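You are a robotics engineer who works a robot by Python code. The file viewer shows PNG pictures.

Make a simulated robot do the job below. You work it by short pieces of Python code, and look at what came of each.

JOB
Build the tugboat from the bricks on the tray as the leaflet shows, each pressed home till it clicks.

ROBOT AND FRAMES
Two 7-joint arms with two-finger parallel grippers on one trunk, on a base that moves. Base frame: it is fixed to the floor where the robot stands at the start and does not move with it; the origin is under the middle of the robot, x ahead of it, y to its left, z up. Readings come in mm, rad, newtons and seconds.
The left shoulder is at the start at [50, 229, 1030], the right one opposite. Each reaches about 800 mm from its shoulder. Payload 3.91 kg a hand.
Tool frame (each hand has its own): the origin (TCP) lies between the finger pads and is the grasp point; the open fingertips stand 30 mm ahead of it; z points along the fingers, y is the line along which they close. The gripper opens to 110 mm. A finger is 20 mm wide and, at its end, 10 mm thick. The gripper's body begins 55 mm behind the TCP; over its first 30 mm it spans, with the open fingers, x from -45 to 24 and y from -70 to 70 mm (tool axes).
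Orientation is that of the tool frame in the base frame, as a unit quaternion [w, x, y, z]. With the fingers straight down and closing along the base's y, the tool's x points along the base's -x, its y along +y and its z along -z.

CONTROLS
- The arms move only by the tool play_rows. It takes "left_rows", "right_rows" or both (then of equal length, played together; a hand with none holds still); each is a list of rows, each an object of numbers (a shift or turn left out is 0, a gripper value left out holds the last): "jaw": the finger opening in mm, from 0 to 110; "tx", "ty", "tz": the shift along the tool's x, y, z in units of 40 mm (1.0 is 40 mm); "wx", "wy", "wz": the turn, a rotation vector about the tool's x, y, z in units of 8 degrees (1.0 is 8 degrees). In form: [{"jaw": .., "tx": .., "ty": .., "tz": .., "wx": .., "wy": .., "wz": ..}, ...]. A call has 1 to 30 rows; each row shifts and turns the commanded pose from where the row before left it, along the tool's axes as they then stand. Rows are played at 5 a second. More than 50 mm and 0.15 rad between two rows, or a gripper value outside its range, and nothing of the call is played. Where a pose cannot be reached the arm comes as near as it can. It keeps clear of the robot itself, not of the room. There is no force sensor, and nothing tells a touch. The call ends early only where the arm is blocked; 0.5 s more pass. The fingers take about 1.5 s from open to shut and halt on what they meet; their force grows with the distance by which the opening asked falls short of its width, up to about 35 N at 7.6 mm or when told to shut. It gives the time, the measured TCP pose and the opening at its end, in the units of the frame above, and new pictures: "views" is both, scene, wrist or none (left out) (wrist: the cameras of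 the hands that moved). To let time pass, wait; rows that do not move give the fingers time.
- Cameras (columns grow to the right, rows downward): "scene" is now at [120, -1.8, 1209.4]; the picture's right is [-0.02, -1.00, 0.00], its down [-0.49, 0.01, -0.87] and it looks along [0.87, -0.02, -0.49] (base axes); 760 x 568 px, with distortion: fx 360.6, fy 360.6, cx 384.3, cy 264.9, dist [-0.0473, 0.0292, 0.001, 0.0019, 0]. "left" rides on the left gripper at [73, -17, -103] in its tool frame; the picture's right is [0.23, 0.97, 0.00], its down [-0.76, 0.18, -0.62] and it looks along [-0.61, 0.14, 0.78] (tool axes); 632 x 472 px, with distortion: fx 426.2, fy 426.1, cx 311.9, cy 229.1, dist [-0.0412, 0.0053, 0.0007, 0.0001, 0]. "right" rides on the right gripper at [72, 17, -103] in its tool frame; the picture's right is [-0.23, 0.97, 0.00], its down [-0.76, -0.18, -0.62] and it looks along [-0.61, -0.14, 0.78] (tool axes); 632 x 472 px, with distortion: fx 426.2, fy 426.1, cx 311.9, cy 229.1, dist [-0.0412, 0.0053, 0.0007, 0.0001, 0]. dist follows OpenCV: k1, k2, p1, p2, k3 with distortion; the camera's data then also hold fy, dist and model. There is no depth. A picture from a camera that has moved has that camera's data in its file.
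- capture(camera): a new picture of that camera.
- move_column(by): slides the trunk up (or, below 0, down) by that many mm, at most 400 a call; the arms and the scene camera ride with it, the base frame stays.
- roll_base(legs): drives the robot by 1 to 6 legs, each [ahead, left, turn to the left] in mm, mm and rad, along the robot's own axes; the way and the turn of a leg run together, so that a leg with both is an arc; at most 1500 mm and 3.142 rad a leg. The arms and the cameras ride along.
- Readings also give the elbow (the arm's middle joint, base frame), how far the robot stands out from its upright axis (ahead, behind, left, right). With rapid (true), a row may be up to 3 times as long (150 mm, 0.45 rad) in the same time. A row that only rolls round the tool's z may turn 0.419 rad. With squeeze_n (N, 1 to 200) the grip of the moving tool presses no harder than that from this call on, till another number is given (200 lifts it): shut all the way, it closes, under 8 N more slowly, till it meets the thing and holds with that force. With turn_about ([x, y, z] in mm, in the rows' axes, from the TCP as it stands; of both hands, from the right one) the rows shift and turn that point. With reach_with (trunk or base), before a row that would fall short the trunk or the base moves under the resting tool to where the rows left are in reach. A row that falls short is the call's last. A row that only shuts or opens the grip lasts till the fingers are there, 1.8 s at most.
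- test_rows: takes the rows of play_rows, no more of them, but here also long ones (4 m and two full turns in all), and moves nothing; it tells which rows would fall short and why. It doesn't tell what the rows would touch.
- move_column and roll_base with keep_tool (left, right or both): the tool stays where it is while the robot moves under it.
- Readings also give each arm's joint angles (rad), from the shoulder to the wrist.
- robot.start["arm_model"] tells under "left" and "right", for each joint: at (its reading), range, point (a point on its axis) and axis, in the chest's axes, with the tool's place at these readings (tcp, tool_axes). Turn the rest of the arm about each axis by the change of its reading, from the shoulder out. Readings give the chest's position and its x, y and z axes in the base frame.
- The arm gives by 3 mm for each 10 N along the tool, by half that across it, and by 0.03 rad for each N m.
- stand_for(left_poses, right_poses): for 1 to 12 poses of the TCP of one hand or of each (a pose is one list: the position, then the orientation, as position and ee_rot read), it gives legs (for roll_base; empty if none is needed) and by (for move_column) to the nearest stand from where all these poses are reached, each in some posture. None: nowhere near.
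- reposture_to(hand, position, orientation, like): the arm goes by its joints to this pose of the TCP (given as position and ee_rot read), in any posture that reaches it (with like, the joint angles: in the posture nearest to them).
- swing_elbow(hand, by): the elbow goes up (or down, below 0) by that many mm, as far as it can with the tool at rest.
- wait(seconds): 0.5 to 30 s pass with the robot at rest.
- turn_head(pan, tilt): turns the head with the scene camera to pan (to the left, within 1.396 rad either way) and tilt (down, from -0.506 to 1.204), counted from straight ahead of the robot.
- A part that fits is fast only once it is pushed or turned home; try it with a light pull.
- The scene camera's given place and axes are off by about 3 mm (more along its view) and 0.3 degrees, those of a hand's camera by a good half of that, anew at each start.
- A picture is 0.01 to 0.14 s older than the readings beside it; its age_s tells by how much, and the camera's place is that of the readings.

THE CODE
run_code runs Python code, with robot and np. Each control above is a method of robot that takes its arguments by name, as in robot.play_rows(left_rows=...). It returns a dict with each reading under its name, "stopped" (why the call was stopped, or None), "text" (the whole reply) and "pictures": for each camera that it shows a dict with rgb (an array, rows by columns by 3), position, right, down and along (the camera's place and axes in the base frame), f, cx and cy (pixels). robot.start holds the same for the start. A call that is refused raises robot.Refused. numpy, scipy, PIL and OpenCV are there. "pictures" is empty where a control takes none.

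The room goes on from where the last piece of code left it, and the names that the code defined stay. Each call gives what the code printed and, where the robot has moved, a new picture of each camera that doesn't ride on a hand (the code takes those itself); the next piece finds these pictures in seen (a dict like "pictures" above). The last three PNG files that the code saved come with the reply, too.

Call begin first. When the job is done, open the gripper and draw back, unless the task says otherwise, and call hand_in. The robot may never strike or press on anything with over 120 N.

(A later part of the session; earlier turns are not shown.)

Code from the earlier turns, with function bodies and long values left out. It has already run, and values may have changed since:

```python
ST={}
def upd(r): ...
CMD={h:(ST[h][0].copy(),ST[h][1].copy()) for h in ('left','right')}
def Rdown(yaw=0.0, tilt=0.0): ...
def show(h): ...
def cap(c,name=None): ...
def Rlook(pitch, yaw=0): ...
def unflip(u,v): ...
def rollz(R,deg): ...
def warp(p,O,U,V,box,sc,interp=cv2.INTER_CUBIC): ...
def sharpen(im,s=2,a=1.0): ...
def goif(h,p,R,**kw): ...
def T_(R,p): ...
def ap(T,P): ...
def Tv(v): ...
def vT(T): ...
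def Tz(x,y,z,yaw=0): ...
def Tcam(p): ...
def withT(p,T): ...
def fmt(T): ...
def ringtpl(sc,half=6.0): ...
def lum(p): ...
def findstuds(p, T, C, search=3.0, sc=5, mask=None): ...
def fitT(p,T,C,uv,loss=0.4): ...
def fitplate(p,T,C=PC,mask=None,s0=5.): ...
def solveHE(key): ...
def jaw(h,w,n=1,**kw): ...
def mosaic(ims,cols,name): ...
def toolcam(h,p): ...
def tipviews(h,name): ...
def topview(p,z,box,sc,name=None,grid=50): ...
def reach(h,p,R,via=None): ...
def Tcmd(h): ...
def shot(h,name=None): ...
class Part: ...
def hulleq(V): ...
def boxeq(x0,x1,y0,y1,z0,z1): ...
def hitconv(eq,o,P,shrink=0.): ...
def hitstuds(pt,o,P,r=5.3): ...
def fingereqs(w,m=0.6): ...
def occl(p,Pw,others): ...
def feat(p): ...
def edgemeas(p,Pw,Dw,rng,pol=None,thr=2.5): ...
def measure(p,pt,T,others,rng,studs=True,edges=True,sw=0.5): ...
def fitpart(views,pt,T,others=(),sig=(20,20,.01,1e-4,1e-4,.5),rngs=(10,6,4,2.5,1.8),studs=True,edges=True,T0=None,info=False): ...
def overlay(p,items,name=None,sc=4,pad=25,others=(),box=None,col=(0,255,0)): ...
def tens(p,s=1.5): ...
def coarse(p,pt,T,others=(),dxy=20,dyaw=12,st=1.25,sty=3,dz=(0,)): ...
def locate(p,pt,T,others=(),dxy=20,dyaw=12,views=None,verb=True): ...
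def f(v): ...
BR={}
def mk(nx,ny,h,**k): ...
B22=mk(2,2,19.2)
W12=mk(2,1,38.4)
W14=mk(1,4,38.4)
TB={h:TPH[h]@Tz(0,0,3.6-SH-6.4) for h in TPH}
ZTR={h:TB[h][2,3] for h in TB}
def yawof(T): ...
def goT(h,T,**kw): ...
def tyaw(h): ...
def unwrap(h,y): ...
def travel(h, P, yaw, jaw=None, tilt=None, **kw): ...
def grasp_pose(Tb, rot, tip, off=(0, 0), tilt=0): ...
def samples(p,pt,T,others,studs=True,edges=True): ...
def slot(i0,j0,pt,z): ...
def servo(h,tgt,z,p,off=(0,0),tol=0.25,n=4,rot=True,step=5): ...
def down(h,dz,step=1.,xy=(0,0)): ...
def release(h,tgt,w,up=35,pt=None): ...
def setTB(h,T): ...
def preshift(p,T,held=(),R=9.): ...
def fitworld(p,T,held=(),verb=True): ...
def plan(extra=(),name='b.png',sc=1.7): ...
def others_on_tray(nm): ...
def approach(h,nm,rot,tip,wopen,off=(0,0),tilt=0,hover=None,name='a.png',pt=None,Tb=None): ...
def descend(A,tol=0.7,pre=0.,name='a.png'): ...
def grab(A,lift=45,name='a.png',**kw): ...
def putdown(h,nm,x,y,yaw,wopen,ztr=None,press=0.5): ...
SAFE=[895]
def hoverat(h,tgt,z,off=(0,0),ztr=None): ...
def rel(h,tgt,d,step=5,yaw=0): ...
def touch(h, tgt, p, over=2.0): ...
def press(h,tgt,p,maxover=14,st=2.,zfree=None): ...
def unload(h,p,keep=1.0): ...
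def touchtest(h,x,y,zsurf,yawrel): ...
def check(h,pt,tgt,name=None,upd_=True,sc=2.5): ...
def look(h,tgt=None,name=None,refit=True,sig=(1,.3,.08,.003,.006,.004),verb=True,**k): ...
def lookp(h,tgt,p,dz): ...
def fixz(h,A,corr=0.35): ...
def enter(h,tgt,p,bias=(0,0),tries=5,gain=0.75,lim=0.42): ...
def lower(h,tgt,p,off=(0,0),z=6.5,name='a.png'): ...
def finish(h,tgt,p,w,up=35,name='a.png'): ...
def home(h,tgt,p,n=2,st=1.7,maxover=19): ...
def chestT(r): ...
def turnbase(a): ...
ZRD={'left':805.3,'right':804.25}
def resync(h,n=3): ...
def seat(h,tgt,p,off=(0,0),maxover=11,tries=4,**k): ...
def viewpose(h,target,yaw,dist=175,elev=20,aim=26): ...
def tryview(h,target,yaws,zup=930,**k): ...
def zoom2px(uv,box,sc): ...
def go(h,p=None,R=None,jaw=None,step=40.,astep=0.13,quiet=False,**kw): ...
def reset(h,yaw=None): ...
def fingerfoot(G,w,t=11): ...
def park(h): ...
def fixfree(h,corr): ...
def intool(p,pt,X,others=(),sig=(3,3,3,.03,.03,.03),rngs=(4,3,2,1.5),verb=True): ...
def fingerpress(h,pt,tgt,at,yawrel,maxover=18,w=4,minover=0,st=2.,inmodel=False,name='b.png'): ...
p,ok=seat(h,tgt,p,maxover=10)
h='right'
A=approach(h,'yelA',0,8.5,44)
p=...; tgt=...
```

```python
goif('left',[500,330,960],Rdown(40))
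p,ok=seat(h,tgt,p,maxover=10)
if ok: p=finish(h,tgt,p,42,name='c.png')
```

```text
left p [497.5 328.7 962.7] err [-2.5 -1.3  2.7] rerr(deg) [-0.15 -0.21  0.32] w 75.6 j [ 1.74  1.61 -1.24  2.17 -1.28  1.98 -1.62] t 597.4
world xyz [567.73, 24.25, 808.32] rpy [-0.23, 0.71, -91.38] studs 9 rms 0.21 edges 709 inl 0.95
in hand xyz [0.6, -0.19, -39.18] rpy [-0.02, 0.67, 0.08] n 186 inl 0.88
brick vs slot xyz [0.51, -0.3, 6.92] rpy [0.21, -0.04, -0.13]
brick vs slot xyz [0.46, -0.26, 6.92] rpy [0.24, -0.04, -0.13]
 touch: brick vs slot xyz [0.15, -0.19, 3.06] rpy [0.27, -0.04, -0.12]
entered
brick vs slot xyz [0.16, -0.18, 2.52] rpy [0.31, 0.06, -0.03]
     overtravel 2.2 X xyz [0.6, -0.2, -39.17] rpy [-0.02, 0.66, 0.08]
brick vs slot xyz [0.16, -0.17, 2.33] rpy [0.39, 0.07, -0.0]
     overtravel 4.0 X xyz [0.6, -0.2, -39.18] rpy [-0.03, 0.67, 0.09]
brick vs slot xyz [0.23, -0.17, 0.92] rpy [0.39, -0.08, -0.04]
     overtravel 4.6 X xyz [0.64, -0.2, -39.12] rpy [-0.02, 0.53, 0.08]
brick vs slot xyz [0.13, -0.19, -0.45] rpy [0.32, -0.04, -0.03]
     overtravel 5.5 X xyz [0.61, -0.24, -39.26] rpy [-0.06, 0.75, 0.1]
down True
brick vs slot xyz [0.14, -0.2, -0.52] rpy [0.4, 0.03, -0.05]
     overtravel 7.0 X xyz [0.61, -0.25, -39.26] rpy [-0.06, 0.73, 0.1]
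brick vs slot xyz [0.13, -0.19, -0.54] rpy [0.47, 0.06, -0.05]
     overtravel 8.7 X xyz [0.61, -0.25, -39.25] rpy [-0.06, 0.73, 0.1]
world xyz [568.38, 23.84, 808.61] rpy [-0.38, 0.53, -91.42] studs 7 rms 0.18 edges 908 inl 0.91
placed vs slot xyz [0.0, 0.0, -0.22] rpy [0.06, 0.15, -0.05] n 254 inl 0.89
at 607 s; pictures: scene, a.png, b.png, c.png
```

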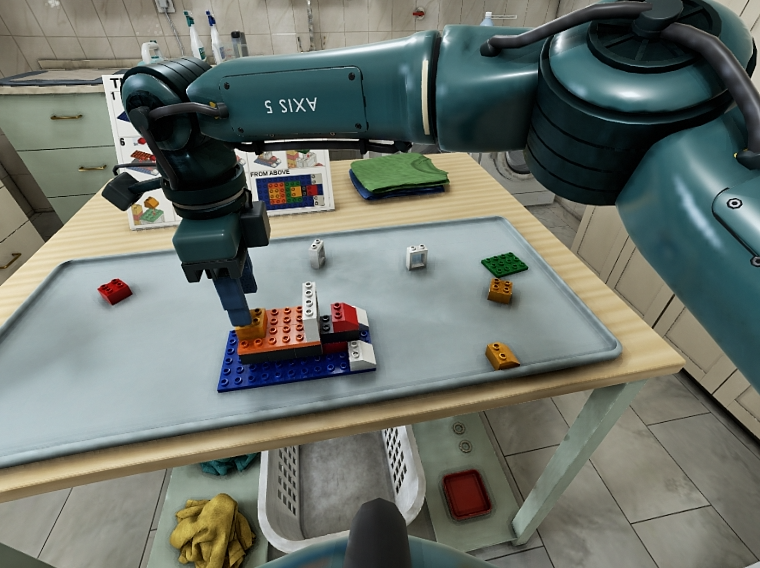

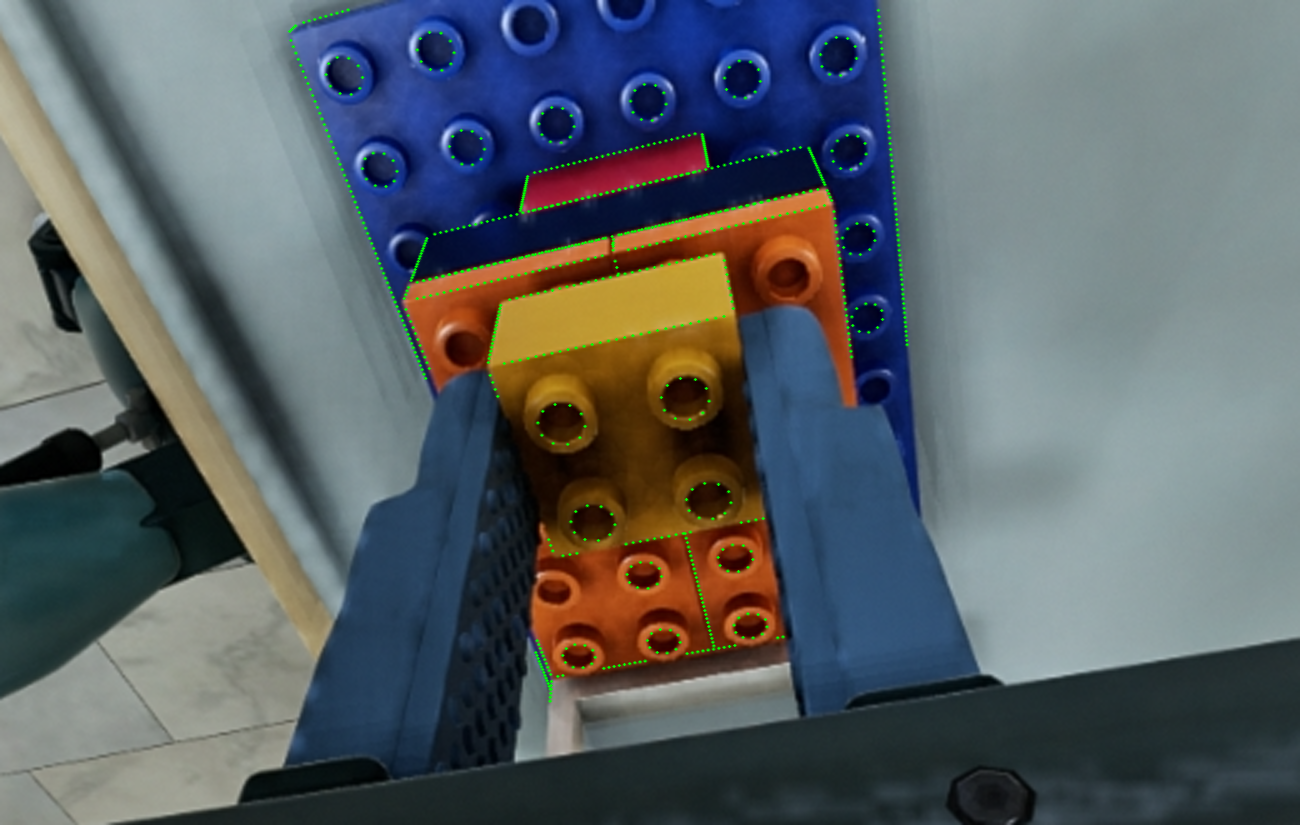

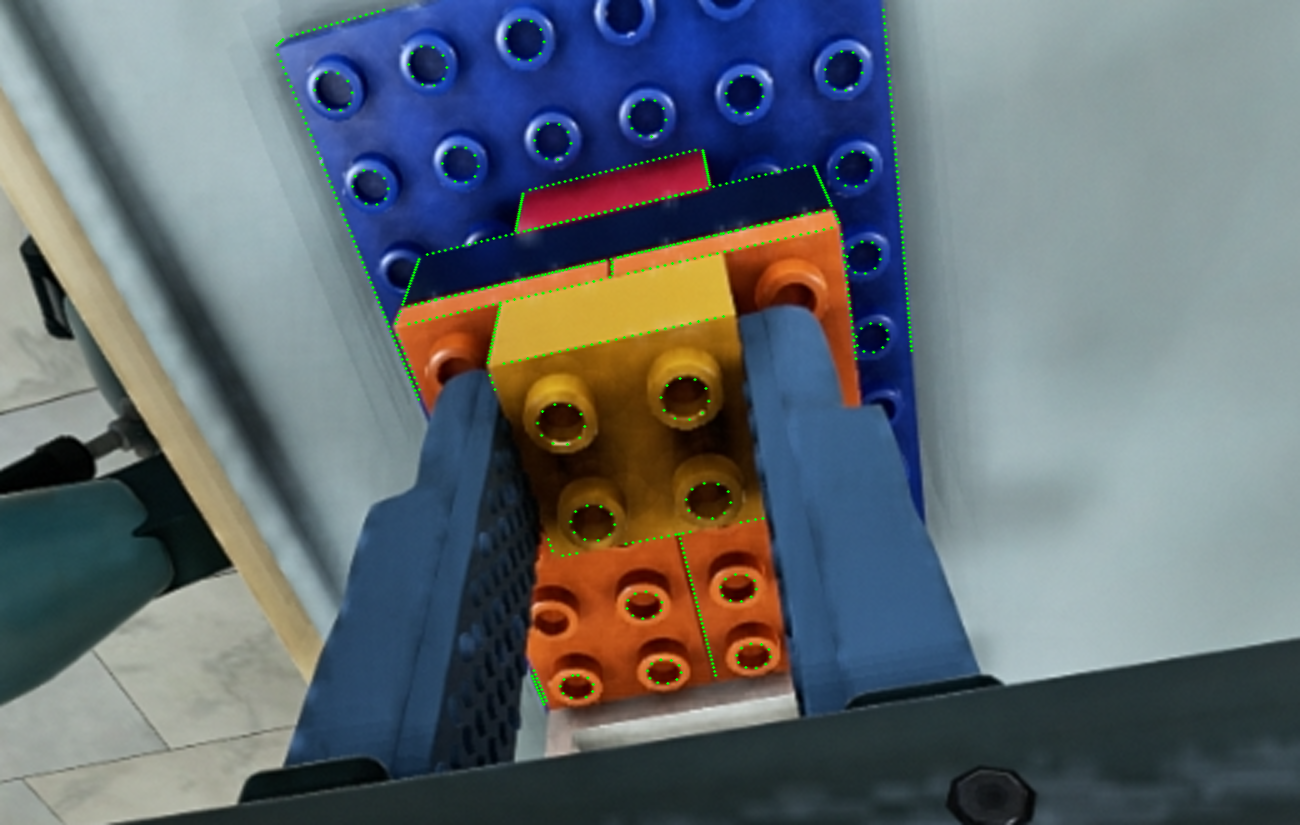

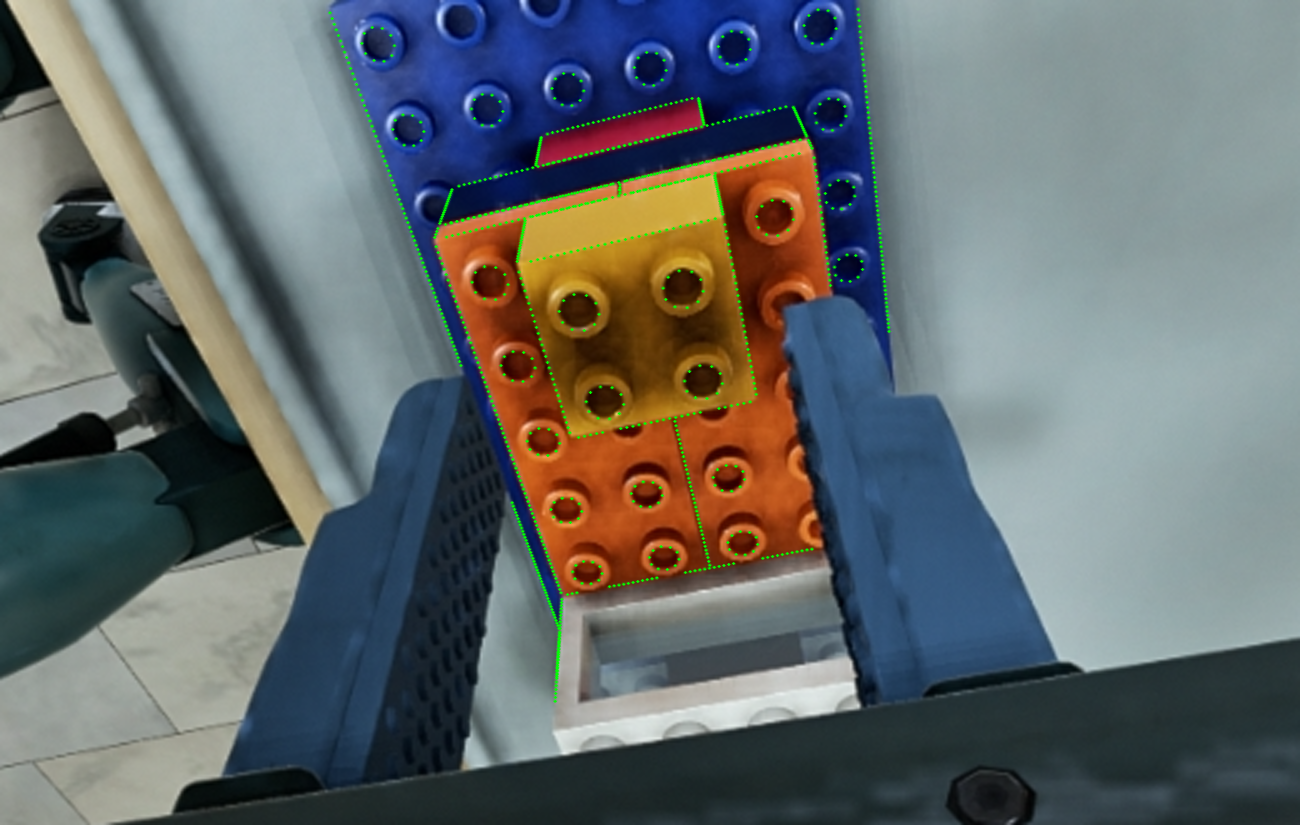

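```python
import inspect
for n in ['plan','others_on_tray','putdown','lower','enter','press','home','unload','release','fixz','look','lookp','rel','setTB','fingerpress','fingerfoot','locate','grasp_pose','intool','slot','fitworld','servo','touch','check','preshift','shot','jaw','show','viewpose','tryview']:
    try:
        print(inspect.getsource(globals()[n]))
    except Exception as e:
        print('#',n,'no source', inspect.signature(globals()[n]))
print(BR)
for h in CMD: show(h); print(CMD[h][0], ZTR[h], ZRD[h], fmt(TB[h]))
```

```text
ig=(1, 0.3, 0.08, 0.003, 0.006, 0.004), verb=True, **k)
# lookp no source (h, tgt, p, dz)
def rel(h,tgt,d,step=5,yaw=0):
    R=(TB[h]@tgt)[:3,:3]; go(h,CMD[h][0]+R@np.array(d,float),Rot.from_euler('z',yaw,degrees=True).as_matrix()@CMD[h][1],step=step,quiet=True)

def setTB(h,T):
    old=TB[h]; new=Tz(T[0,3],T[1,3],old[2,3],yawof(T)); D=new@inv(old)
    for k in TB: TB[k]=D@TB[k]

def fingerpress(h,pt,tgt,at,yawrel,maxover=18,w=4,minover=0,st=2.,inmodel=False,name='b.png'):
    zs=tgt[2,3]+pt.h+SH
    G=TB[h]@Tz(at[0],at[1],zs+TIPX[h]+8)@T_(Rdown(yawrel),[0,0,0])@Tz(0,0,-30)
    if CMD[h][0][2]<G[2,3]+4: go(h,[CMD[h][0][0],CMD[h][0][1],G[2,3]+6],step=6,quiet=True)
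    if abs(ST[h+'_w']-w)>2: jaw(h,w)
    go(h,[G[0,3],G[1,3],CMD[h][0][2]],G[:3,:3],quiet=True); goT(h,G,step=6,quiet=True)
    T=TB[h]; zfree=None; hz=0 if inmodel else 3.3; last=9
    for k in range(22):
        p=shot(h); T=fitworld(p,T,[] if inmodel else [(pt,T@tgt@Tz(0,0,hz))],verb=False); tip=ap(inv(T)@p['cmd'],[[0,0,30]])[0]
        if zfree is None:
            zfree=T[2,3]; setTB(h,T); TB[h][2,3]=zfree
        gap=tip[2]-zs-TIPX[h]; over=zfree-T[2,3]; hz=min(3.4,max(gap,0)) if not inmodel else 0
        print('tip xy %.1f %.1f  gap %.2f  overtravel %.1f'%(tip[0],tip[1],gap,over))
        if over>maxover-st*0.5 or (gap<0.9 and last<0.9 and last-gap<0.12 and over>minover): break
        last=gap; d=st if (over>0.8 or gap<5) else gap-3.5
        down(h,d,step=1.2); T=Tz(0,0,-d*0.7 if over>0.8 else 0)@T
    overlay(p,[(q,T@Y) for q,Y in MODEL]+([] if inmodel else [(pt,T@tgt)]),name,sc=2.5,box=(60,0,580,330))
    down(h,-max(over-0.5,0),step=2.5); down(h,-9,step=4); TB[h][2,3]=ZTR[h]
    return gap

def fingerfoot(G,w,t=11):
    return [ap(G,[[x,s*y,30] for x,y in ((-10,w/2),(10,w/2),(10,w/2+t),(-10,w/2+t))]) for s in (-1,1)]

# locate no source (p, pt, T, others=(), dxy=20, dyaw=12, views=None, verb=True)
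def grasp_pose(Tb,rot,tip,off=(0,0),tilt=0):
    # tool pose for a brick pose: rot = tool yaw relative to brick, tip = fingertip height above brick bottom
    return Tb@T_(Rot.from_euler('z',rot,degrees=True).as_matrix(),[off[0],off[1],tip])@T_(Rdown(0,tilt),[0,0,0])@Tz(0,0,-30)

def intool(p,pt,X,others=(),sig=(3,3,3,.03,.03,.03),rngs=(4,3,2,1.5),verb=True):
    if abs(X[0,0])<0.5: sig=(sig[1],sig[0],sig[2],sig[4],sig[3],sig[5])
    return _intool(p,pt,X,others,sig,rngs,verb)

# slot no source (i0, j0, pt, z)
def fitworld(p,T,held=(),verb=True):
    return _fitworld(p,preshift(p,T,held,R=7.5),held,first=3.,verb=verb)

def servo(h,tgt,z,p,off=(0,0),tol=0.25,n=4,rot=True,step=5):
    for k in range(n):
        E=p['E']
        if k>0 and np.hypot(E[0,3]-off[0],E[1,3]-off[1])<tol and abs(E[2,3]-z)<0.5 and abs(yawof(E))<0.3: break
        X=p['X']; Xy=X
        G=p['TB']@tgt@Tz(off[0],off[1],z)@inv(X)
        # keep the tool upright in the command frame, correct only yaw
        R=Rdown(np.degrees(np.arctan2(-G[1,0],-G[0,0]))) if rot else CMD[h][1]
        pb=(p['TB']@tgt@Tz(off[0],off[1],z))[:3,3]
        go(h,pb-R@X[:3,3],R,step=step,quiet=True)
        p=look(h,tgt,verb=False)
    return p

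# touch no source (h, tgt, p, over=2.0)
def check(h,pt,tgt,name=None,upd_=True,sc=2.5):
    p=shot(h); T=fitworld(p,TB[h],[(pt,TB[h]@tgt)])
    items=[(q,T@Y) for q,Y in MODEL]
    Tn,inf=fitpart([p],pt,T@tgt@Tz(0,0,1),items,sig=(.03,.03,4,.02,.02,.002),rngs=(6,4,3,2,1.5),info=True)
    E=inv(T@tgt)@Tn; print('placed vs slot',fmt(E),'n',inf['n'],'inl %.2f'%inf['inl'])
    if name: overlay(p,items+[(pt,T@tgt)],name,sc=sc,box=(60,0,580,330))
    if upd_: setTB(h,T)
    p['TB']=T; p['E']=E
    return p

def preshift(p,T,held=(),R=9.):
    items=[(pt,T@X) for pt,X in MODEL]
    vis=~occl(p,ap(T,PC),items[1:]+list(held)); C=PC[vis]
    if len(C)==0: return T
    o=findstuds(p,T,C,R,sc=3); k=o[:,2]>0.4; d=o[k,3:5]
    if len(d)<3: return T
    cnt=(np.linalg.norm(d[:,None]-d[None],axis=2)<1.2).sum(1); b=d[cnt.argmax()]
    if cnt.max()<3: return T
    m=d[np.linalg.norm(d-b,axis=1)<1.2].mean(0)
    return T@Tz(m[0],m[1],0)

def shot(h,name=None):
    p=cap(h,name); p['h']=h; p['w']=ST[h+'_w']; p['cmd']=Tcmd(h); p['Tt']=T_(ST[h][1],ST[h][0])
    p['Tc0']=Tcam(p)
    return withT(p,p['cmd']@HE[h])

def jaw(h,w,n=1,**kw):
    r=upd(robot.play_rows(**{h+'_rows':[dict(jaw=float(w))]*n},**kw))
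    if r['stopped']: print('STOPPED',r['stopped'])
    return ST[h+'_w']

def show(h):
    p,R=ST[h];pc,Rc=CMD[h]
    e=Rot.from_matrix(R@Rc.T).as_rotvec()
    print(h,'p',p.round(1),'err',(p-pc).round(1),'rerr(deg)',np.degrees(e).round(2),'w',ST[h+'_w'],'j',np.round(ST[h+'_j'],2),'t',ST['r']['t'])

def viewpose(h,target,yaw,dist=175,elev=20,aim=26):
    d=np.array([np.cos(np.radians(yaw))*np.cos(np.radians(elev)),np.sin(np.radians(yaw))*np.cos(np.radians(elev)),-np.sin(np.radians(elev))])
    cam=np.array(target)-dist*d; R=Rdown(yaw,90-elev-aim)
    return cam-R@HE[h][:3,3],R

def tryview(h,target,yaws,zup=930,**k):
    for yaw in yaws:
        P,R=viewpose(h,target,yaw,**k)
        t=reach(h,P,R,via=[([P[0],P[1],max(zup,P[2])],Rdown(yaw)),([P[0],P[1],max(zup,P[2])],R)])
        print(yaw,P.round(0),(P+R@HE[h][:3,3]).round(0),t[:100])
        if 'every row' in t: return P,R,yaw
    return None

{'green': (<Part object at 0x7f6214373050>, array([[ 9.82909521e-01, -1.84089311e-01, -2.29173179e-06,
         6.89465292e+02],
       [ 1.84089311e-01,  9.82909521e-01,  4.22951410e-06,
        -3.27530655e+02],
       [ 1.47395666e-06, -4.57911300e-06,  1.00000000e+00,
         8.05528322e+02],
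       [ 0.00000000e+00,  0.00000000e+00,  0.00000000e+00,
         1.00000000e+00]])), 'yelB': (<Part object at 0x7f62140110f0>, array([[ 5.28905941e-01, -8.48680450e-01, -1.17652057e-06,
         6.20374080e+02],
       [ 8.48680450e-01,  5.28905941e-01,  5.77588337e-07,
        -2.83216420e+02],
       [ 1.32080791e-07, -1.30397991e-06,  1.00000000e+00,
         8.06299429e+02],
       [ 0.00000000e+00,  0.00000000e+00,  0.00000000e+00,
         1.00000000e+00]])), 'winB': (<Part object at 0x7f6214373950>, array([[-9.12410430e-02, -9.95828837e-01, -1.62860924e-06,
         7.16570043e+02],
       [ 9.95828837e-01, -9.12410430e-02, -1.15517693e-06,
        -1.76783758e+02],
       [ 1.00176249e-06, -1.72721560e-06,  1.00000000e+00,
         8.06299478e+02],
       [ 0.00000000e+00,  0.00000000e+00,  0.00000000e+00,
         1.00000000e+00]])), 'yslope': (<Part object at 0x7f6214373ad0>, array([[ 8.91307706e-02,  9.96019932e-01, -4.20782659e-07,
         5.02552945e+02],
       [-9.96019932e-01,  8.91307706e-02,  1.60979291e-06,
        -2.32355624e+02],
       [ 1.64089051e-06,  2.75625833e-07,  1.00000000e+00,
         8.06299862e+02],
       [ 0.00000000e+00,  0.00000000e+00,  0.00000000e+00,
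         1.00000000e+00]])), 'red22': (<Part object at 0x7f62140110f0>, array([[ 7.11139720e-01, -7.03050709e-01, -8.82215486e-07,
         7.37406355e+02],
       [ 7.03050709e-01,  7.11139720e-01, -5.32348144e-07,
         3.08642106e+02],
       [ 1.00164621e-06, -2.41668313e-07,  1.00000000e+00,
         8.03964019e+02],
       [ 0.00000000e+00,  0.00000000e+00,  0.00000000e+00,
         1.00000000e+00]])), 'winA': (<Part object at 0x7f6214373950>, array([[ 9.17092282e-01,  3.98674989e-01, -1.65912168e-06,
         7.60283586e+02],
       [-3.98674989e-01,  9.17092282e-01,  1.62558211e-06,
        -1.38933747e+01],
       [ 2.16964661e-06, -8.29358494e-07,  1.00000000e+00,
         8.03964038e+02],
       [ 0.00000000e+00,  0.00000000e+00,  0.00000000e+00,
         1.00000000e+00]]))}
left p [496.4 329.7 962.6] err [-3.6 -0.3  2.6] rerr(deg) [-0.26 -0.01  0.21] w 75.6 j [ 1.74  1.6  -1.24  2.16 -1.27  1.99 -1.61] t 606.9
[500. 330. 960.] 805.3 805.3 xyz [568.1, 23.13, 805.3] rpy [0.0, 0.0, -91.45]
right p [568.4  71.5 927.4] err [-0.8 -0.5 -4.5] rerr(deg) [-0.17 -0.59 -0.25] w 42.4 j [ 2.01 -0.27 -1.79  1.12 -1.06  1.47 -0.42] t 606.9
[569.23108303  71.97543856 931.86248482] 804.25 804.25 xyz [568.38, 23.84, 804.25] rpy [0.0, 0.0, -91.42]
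at 607 s; pictures: none, as the robot has not moved
```

```python
h='right'
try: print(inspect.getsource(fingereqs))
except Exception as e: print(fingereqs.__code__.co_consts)
reset(h); go(h,[CMD[h][0][0],CMD[h][0][1],965],Rdown(tyaw(h)),step=15)
pt,T=BR['winB']; BR['winB']=(pt,T@Tz(0,0,0,180))
A=approach(h,'winB',0,12,30,off=(-3.5,0))
```

```text
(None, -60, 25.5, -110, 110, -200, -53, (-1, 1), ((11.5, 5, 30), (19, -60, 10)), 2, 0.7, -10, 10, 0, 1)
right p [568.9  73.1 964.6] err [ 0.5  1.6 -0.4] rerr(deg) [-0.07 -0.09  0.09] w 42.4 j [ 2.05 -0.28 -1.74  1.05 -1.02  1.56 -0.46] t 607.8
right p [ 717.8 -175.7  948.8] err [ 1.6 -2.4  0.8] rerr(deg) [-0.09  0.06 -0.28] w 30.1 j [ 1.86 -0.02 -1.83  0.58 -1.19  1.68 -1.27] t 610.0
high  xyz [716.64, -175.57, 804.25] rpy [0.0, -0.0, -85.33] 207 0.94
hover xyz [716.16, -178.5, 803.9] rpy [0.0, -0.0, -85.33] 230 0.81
at 611 s; pictures: scene, a.png
```

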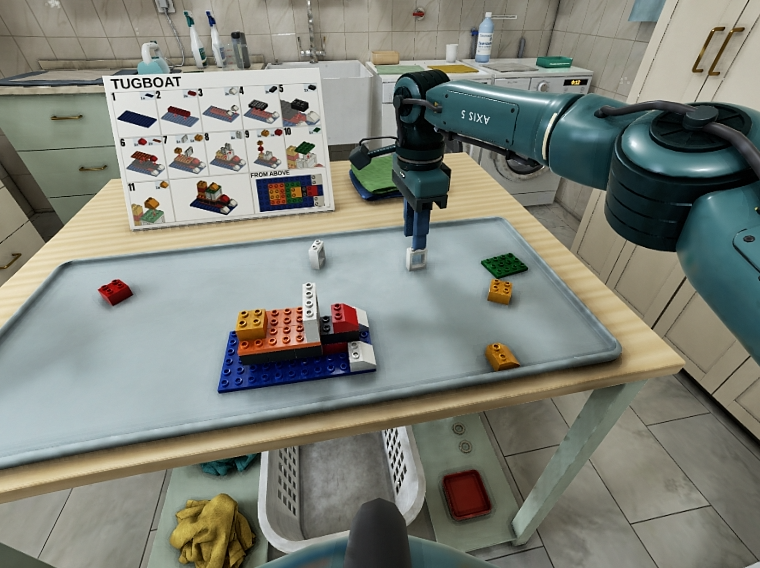

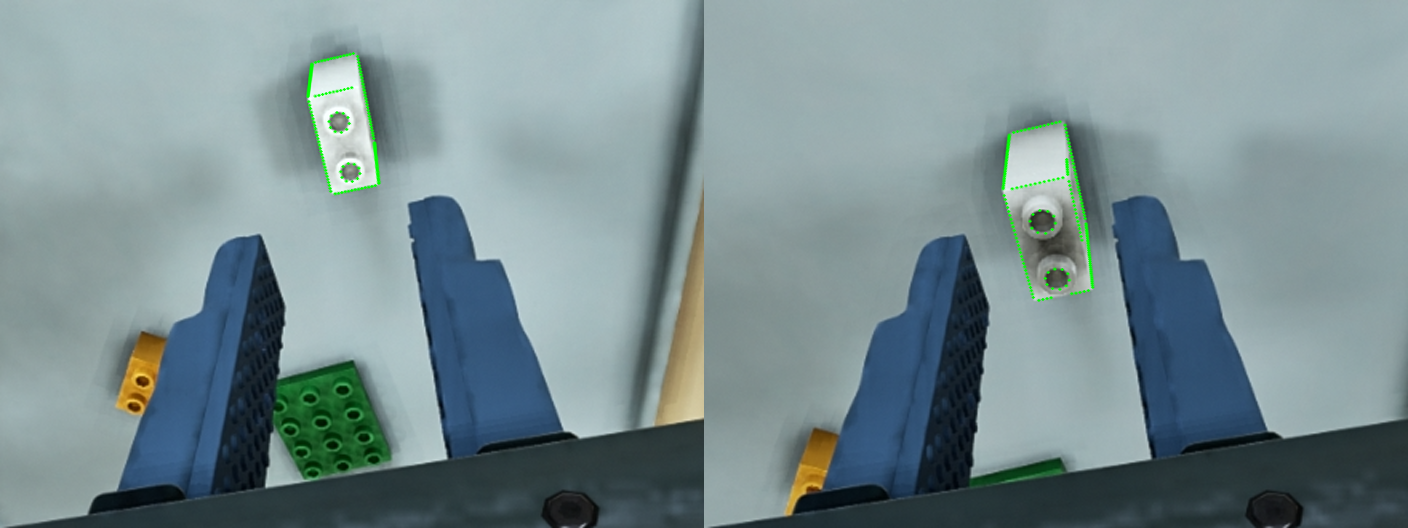

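```python
if A and descend(A):
    grab(A,lift=60,name='b.png'); fixfree(h,0.3)
```

```text
grasp err xyz [0.52, 1.17, -0.88] rpy [-0.0, -0.0, 0.09] 239 0.89
grasp err xyz [-0.09, -0.33, 0.44] rpy [0.0, 0.0, 0.06] 235 0.88
width 15.1
in hand xyz [3.59, -0.14, -41.64] rpy [0.19, 0.38, -0.46] n 136 inl 0.90
width 15.0
held xyz [3.39, -0.09, -41.34] rpy [0.19, 0.38, -0.46]
at 617 s; pictures: scene, a.png, b.png
```

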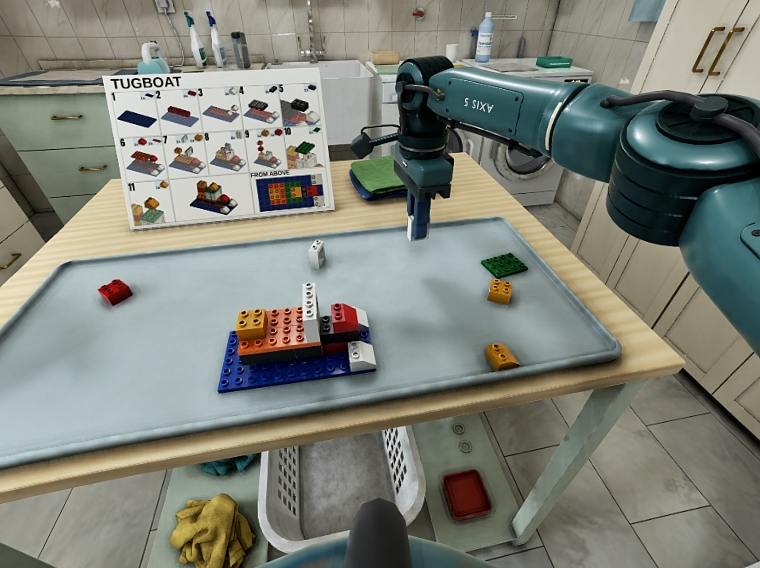

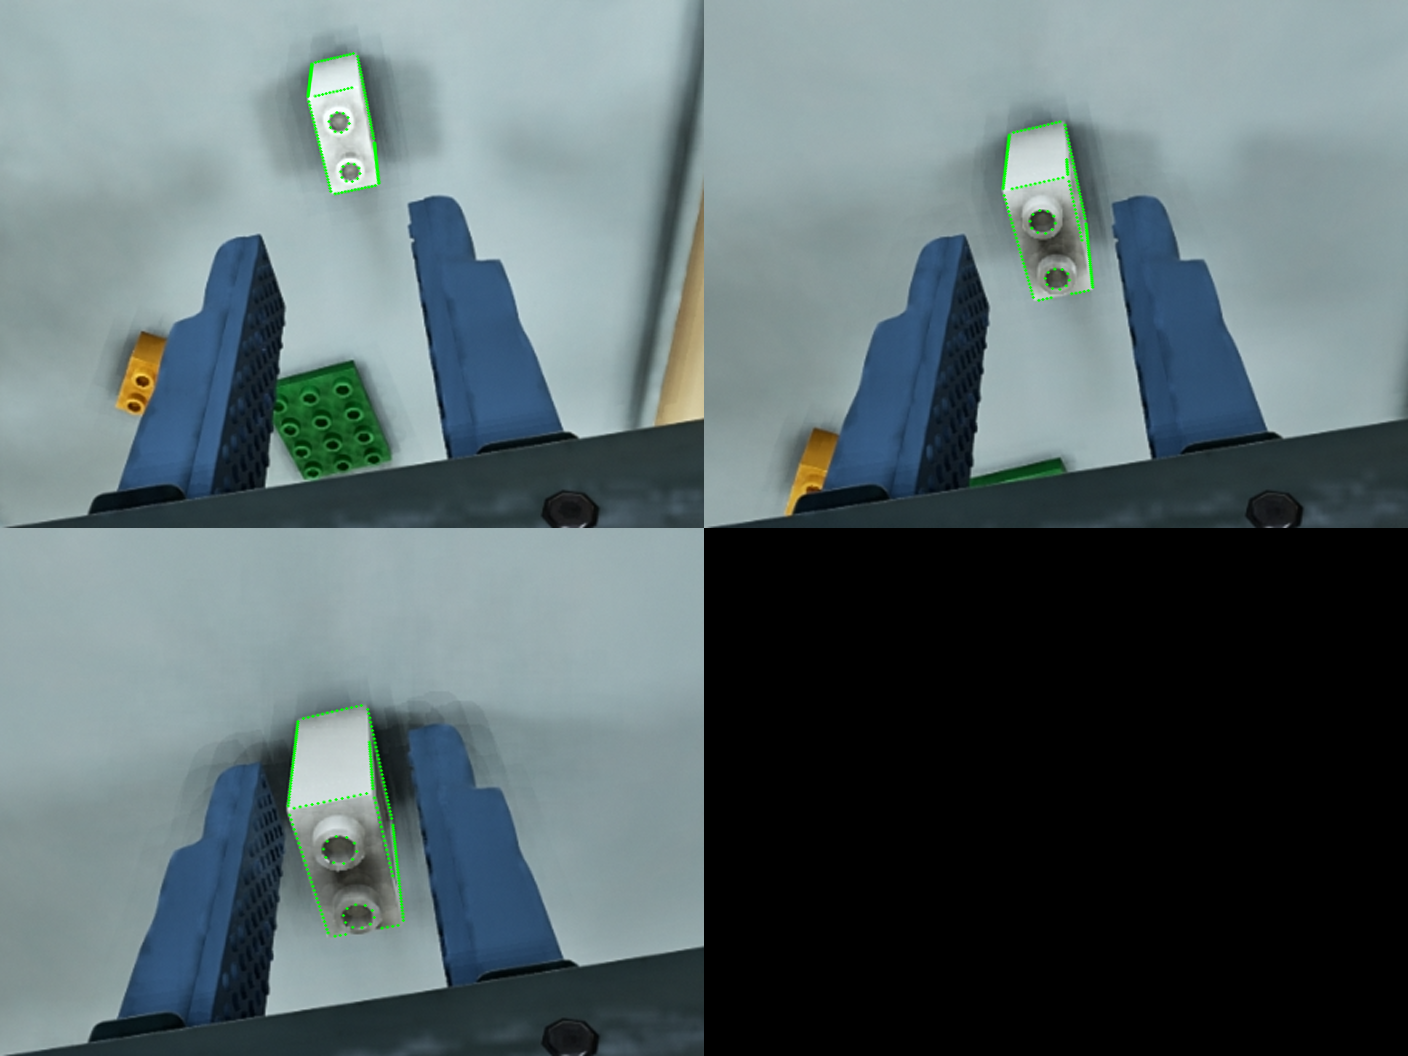

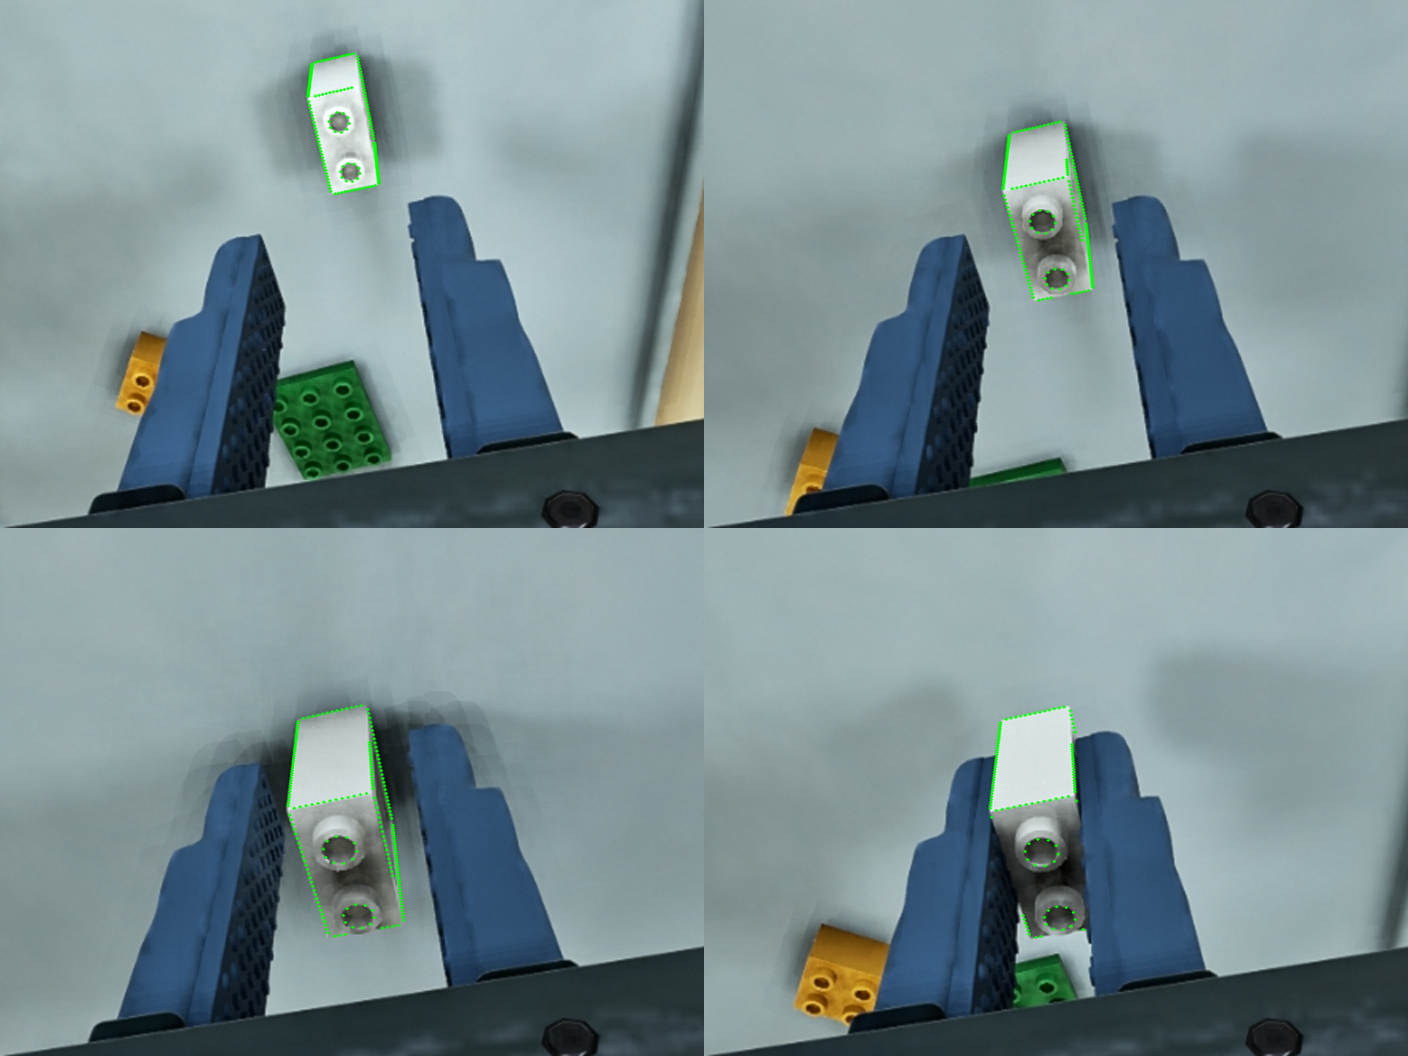

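```python
tgt=slot(5,1,W12,51.2); print(fmt(tgt))
p=hoverat(h,tgt,48,off=(-2.2,0))
```

```text
xyz [0.0, -24.0, 51.2] rpy [0.0, 0.0, 0.0]
right p [544.4  32.3 954. ] err [-0.2  2.3 -0.8] rerr(deg) [-0.23  0.46  0.02] w 15.0 j [ 2.06 -0.11 -1.74  1.33 -1.04  1.49 -0.38] t 620.2
brick vs slot xyz [-3.95, 0.36, 56.95] rpy [-0.44, 0.25, 0.17]
world xyz [568.83, 22.95, 804.42] rpy [0.73, 0.03, -91.62] studs 0 rms 0.00 edges 841 inl 0.90
in hand xyz [3.4, -0.06, -41.35] rpy [0.27, 0.37, -0.43] n 137 inl 0.91
brick vs slot xyz [-1.46, 1.82, 48.12] rpy [-0.46, 0.34, 0.23]
at 621 s; pictures: scene, a.png
```

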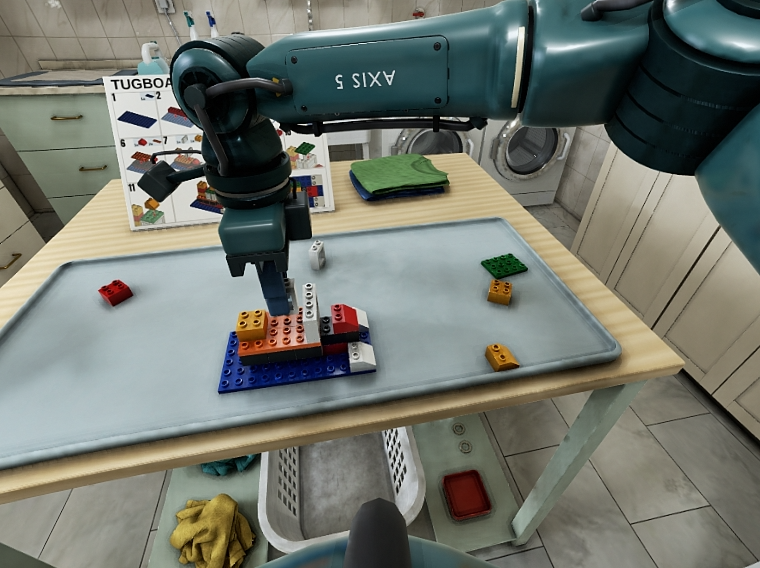

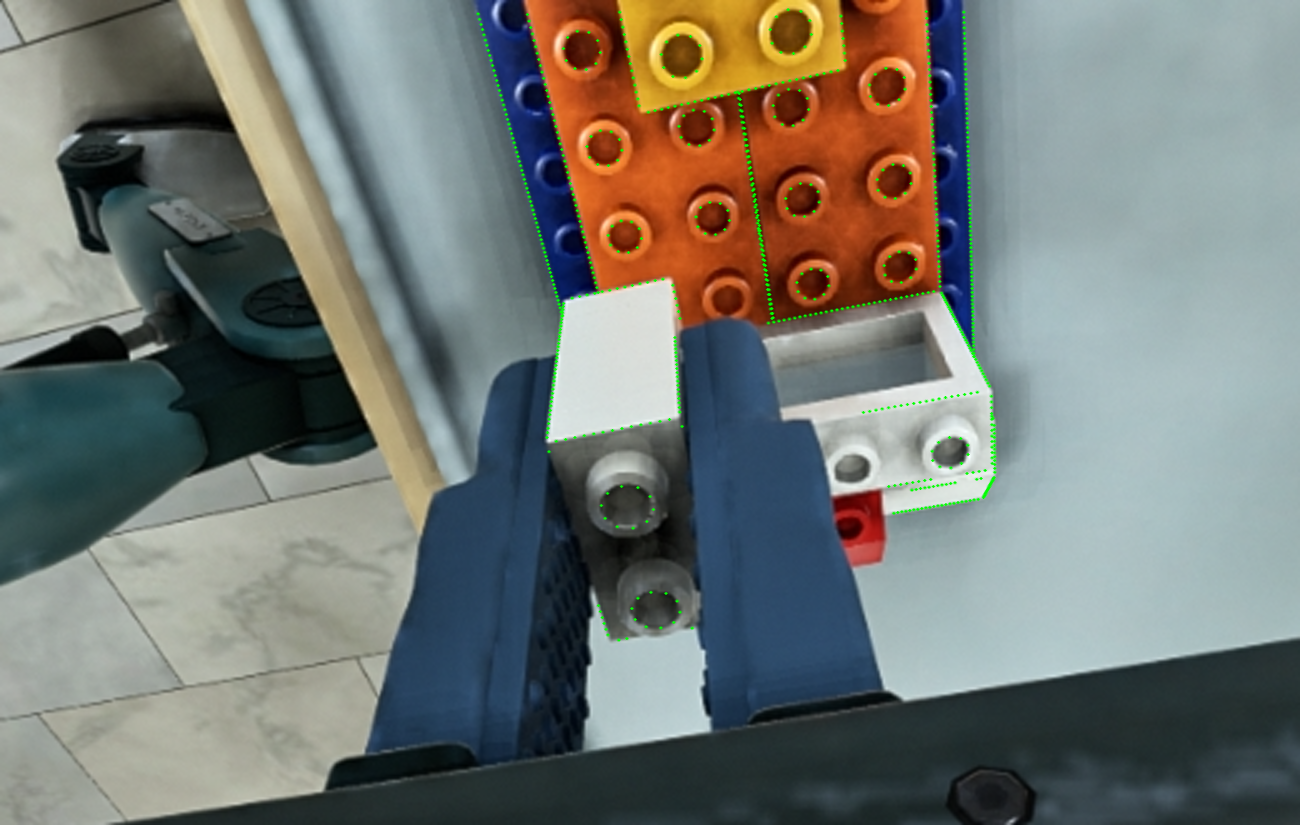

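```python
p,ok=seat(h,tgt,p,off=(-2.0,0),maxover=8,bias=(-0.15,0)); print(ok)
```

```text
world xyz [567.93, 23.33, 804.44] rpy [0.74, 0.18, -91.86] studs 0 rms 0.00 edges 708 inl 0.89
in hand xyz [3.42, -0.05, -41.35] rpy [0.28, 0.36, -0.35] n 137 inl 0.90
brick vs slot xyz [-1.64, 0.38, 6.49] rpy [-0.47, 0.18, 0.31]
brick vs slot xyz [-0.93, 0.21, 5.38] rpy [-0.12, 0.24, -0.06]
brick vs slot xyz [0.33, -0.22, 6.92] rpy [-0.16, 0.31, 0.0]
 touch: brick vs slot xyz [0.44, 0.01, 2.69] rpy [-0.08, 0.17, 0.11]
entered
brick vs slot xyz [0.4, 0.05, 1.77] rpy [-0.13, 0.24, 0.09]
     overtravel 1.6 X xyz [3.41, -0.07, -41.31] rpy [0.23, 0.35, -0.31]
brick vs slot xyz [0.37, 0.04, 0.71] rpy [-0.14, 0.22, 0.08]
     overtravel 2.4 X xyz [3.41, -0.07, -41.25] rpy [0.21, 0.33, -0.31]
down True
brick vs slot xyz [0.34, 0.02, -0.66] rpy [-0.11, 0.29, 0.05]
     overtravel 3.1 X xyz [3.38, -0.09, -41.6] rpy [0.25, 0.58, -0.35]
brick vs slot xyz [0.36, 0.03, -0.65] rpy [-0.04, 0.35, 0.08]
     overtravel 4.8 X xyz [3.38, -0.09, -41.55] rpy [0.24, 0.56, -0.33]
True
at 629 s; pictures: scene, a.png, b.png
```

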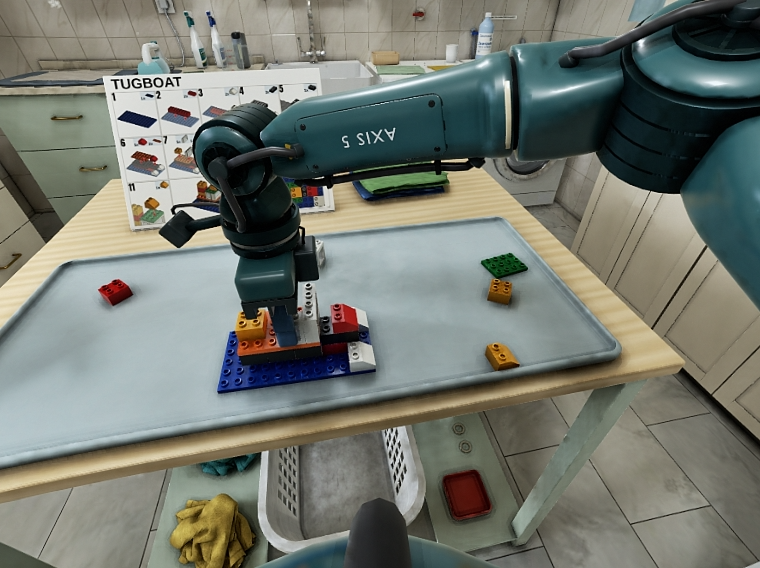

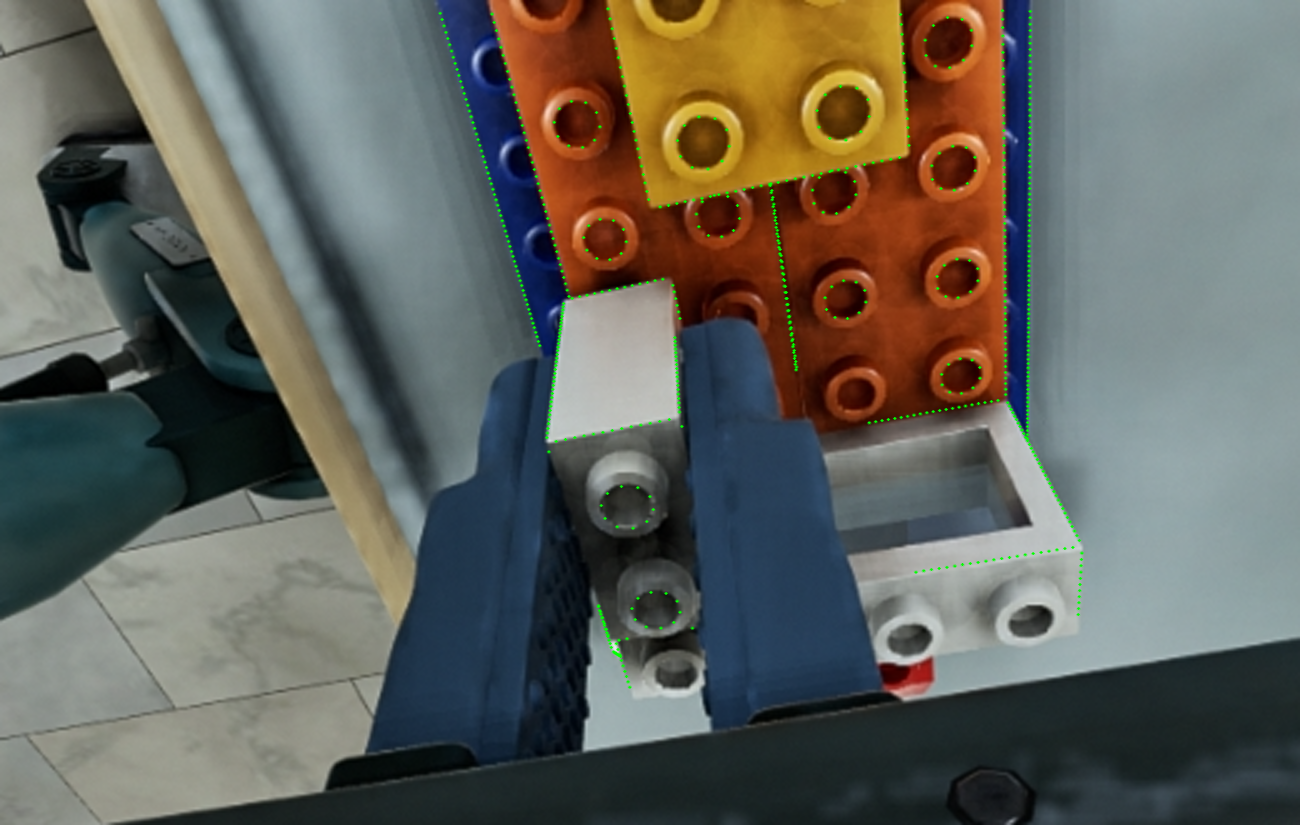

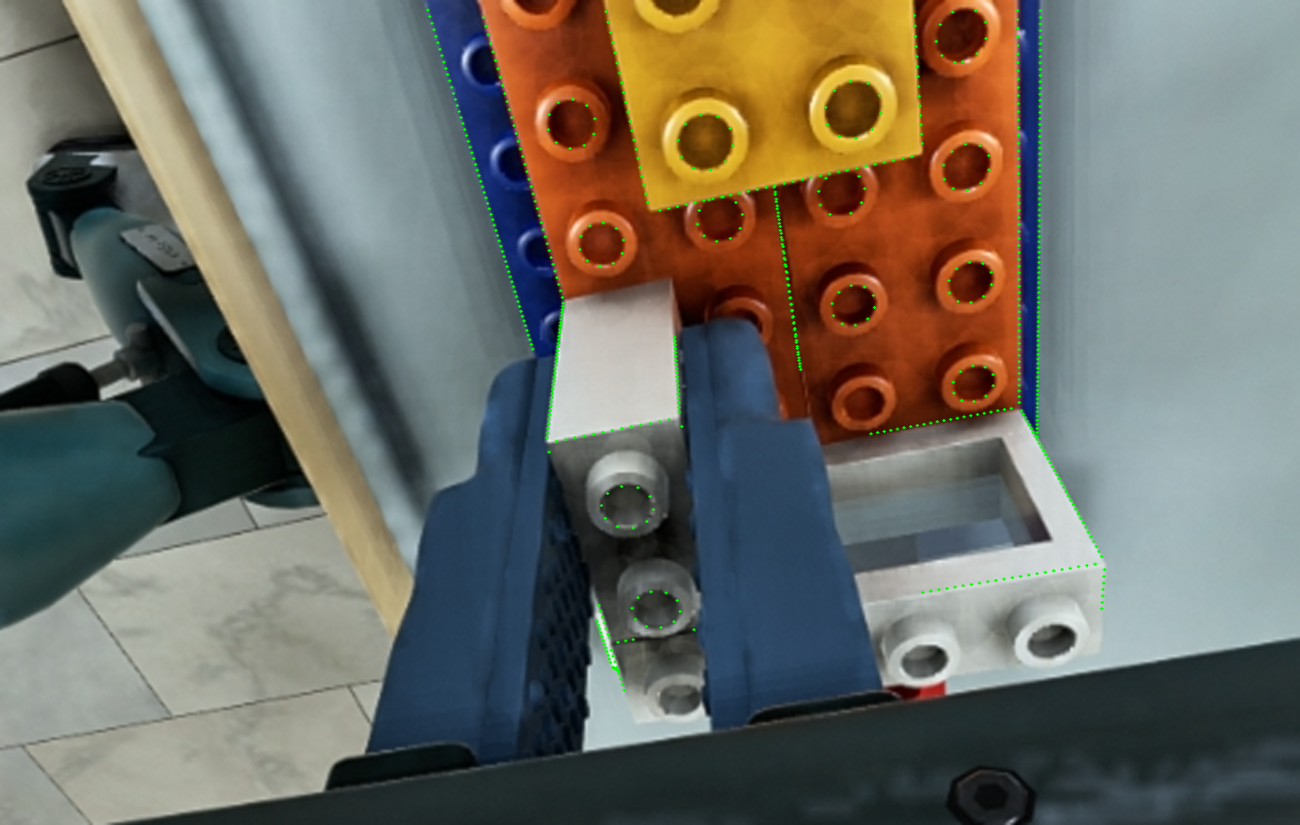

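```python
p=home(h,tgt,p,n=1)
p=finish(h,tgt,p,26,up=40)
show(h)
pt,T=BR['winA']
for rot in (0,180):
    G=grasp_pose(Tz(T[0,3],T[1,3],ZTR[h],yawof(T)),rot,12)
    y=unwrap(h,yawof(T)+rot)
    print(rot,y,reach(h,G[:3,3],Rdown(y),via=[([CMD[h][0][0],CMD[h][0][1],960],CMD[h][1]),([G[0,3],G[1,3],960],Rdown(y))]))
```

```text
brick vs slot xyz [0.34, 0.03, -0.66] rpy [-0.0, 0.38, 0.07]
     overtravel 6.5 X xyz [3.38, -0.09, -41.56] rpy [0.24, 0.57, -0.33]
world xyz [567.79, 23.32, 804.93] rpy [0.2, -0.07, -91.7] studs 0 rms 0.00 edges 919 inl 0.90
placed vs slot xyz [0.0, 0.02, 0.14] rpy [0.03, 0.47, 0.05] n 227 inl 0.80
right p [543.3  28.3 934.4] err [ 0.   1.  -0.6] rerr(deg) [-0.16 -0.02  0.17] w 25.9 j [ 2.05 -0.09 -1.78  1.38 -1.06  1.44 -0.36] t 632.7
0 -23.495371718264266 right hand would fall short: row 3, 4, 5, 6 (row 3: joint 2 at its end (1 is at the shoulder); short by 10.0 mm and 0.052 rad; no clear posture reaches the last pose from here; it does with the base 71.0 mm ahead and 71.0 to the l
180 -203.49537171826432 right hand would fall short: row 5, 6, 7, 8 (row 5: joint 2 at its end (1 is at the shoulder); short by 39.0 mm and 0.332 rad; no clear posture reaches the last pose from here; it does with the base 71.0 mm ahead and 71.0 to the l
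at 633 s; pictures: scene, a.png
```

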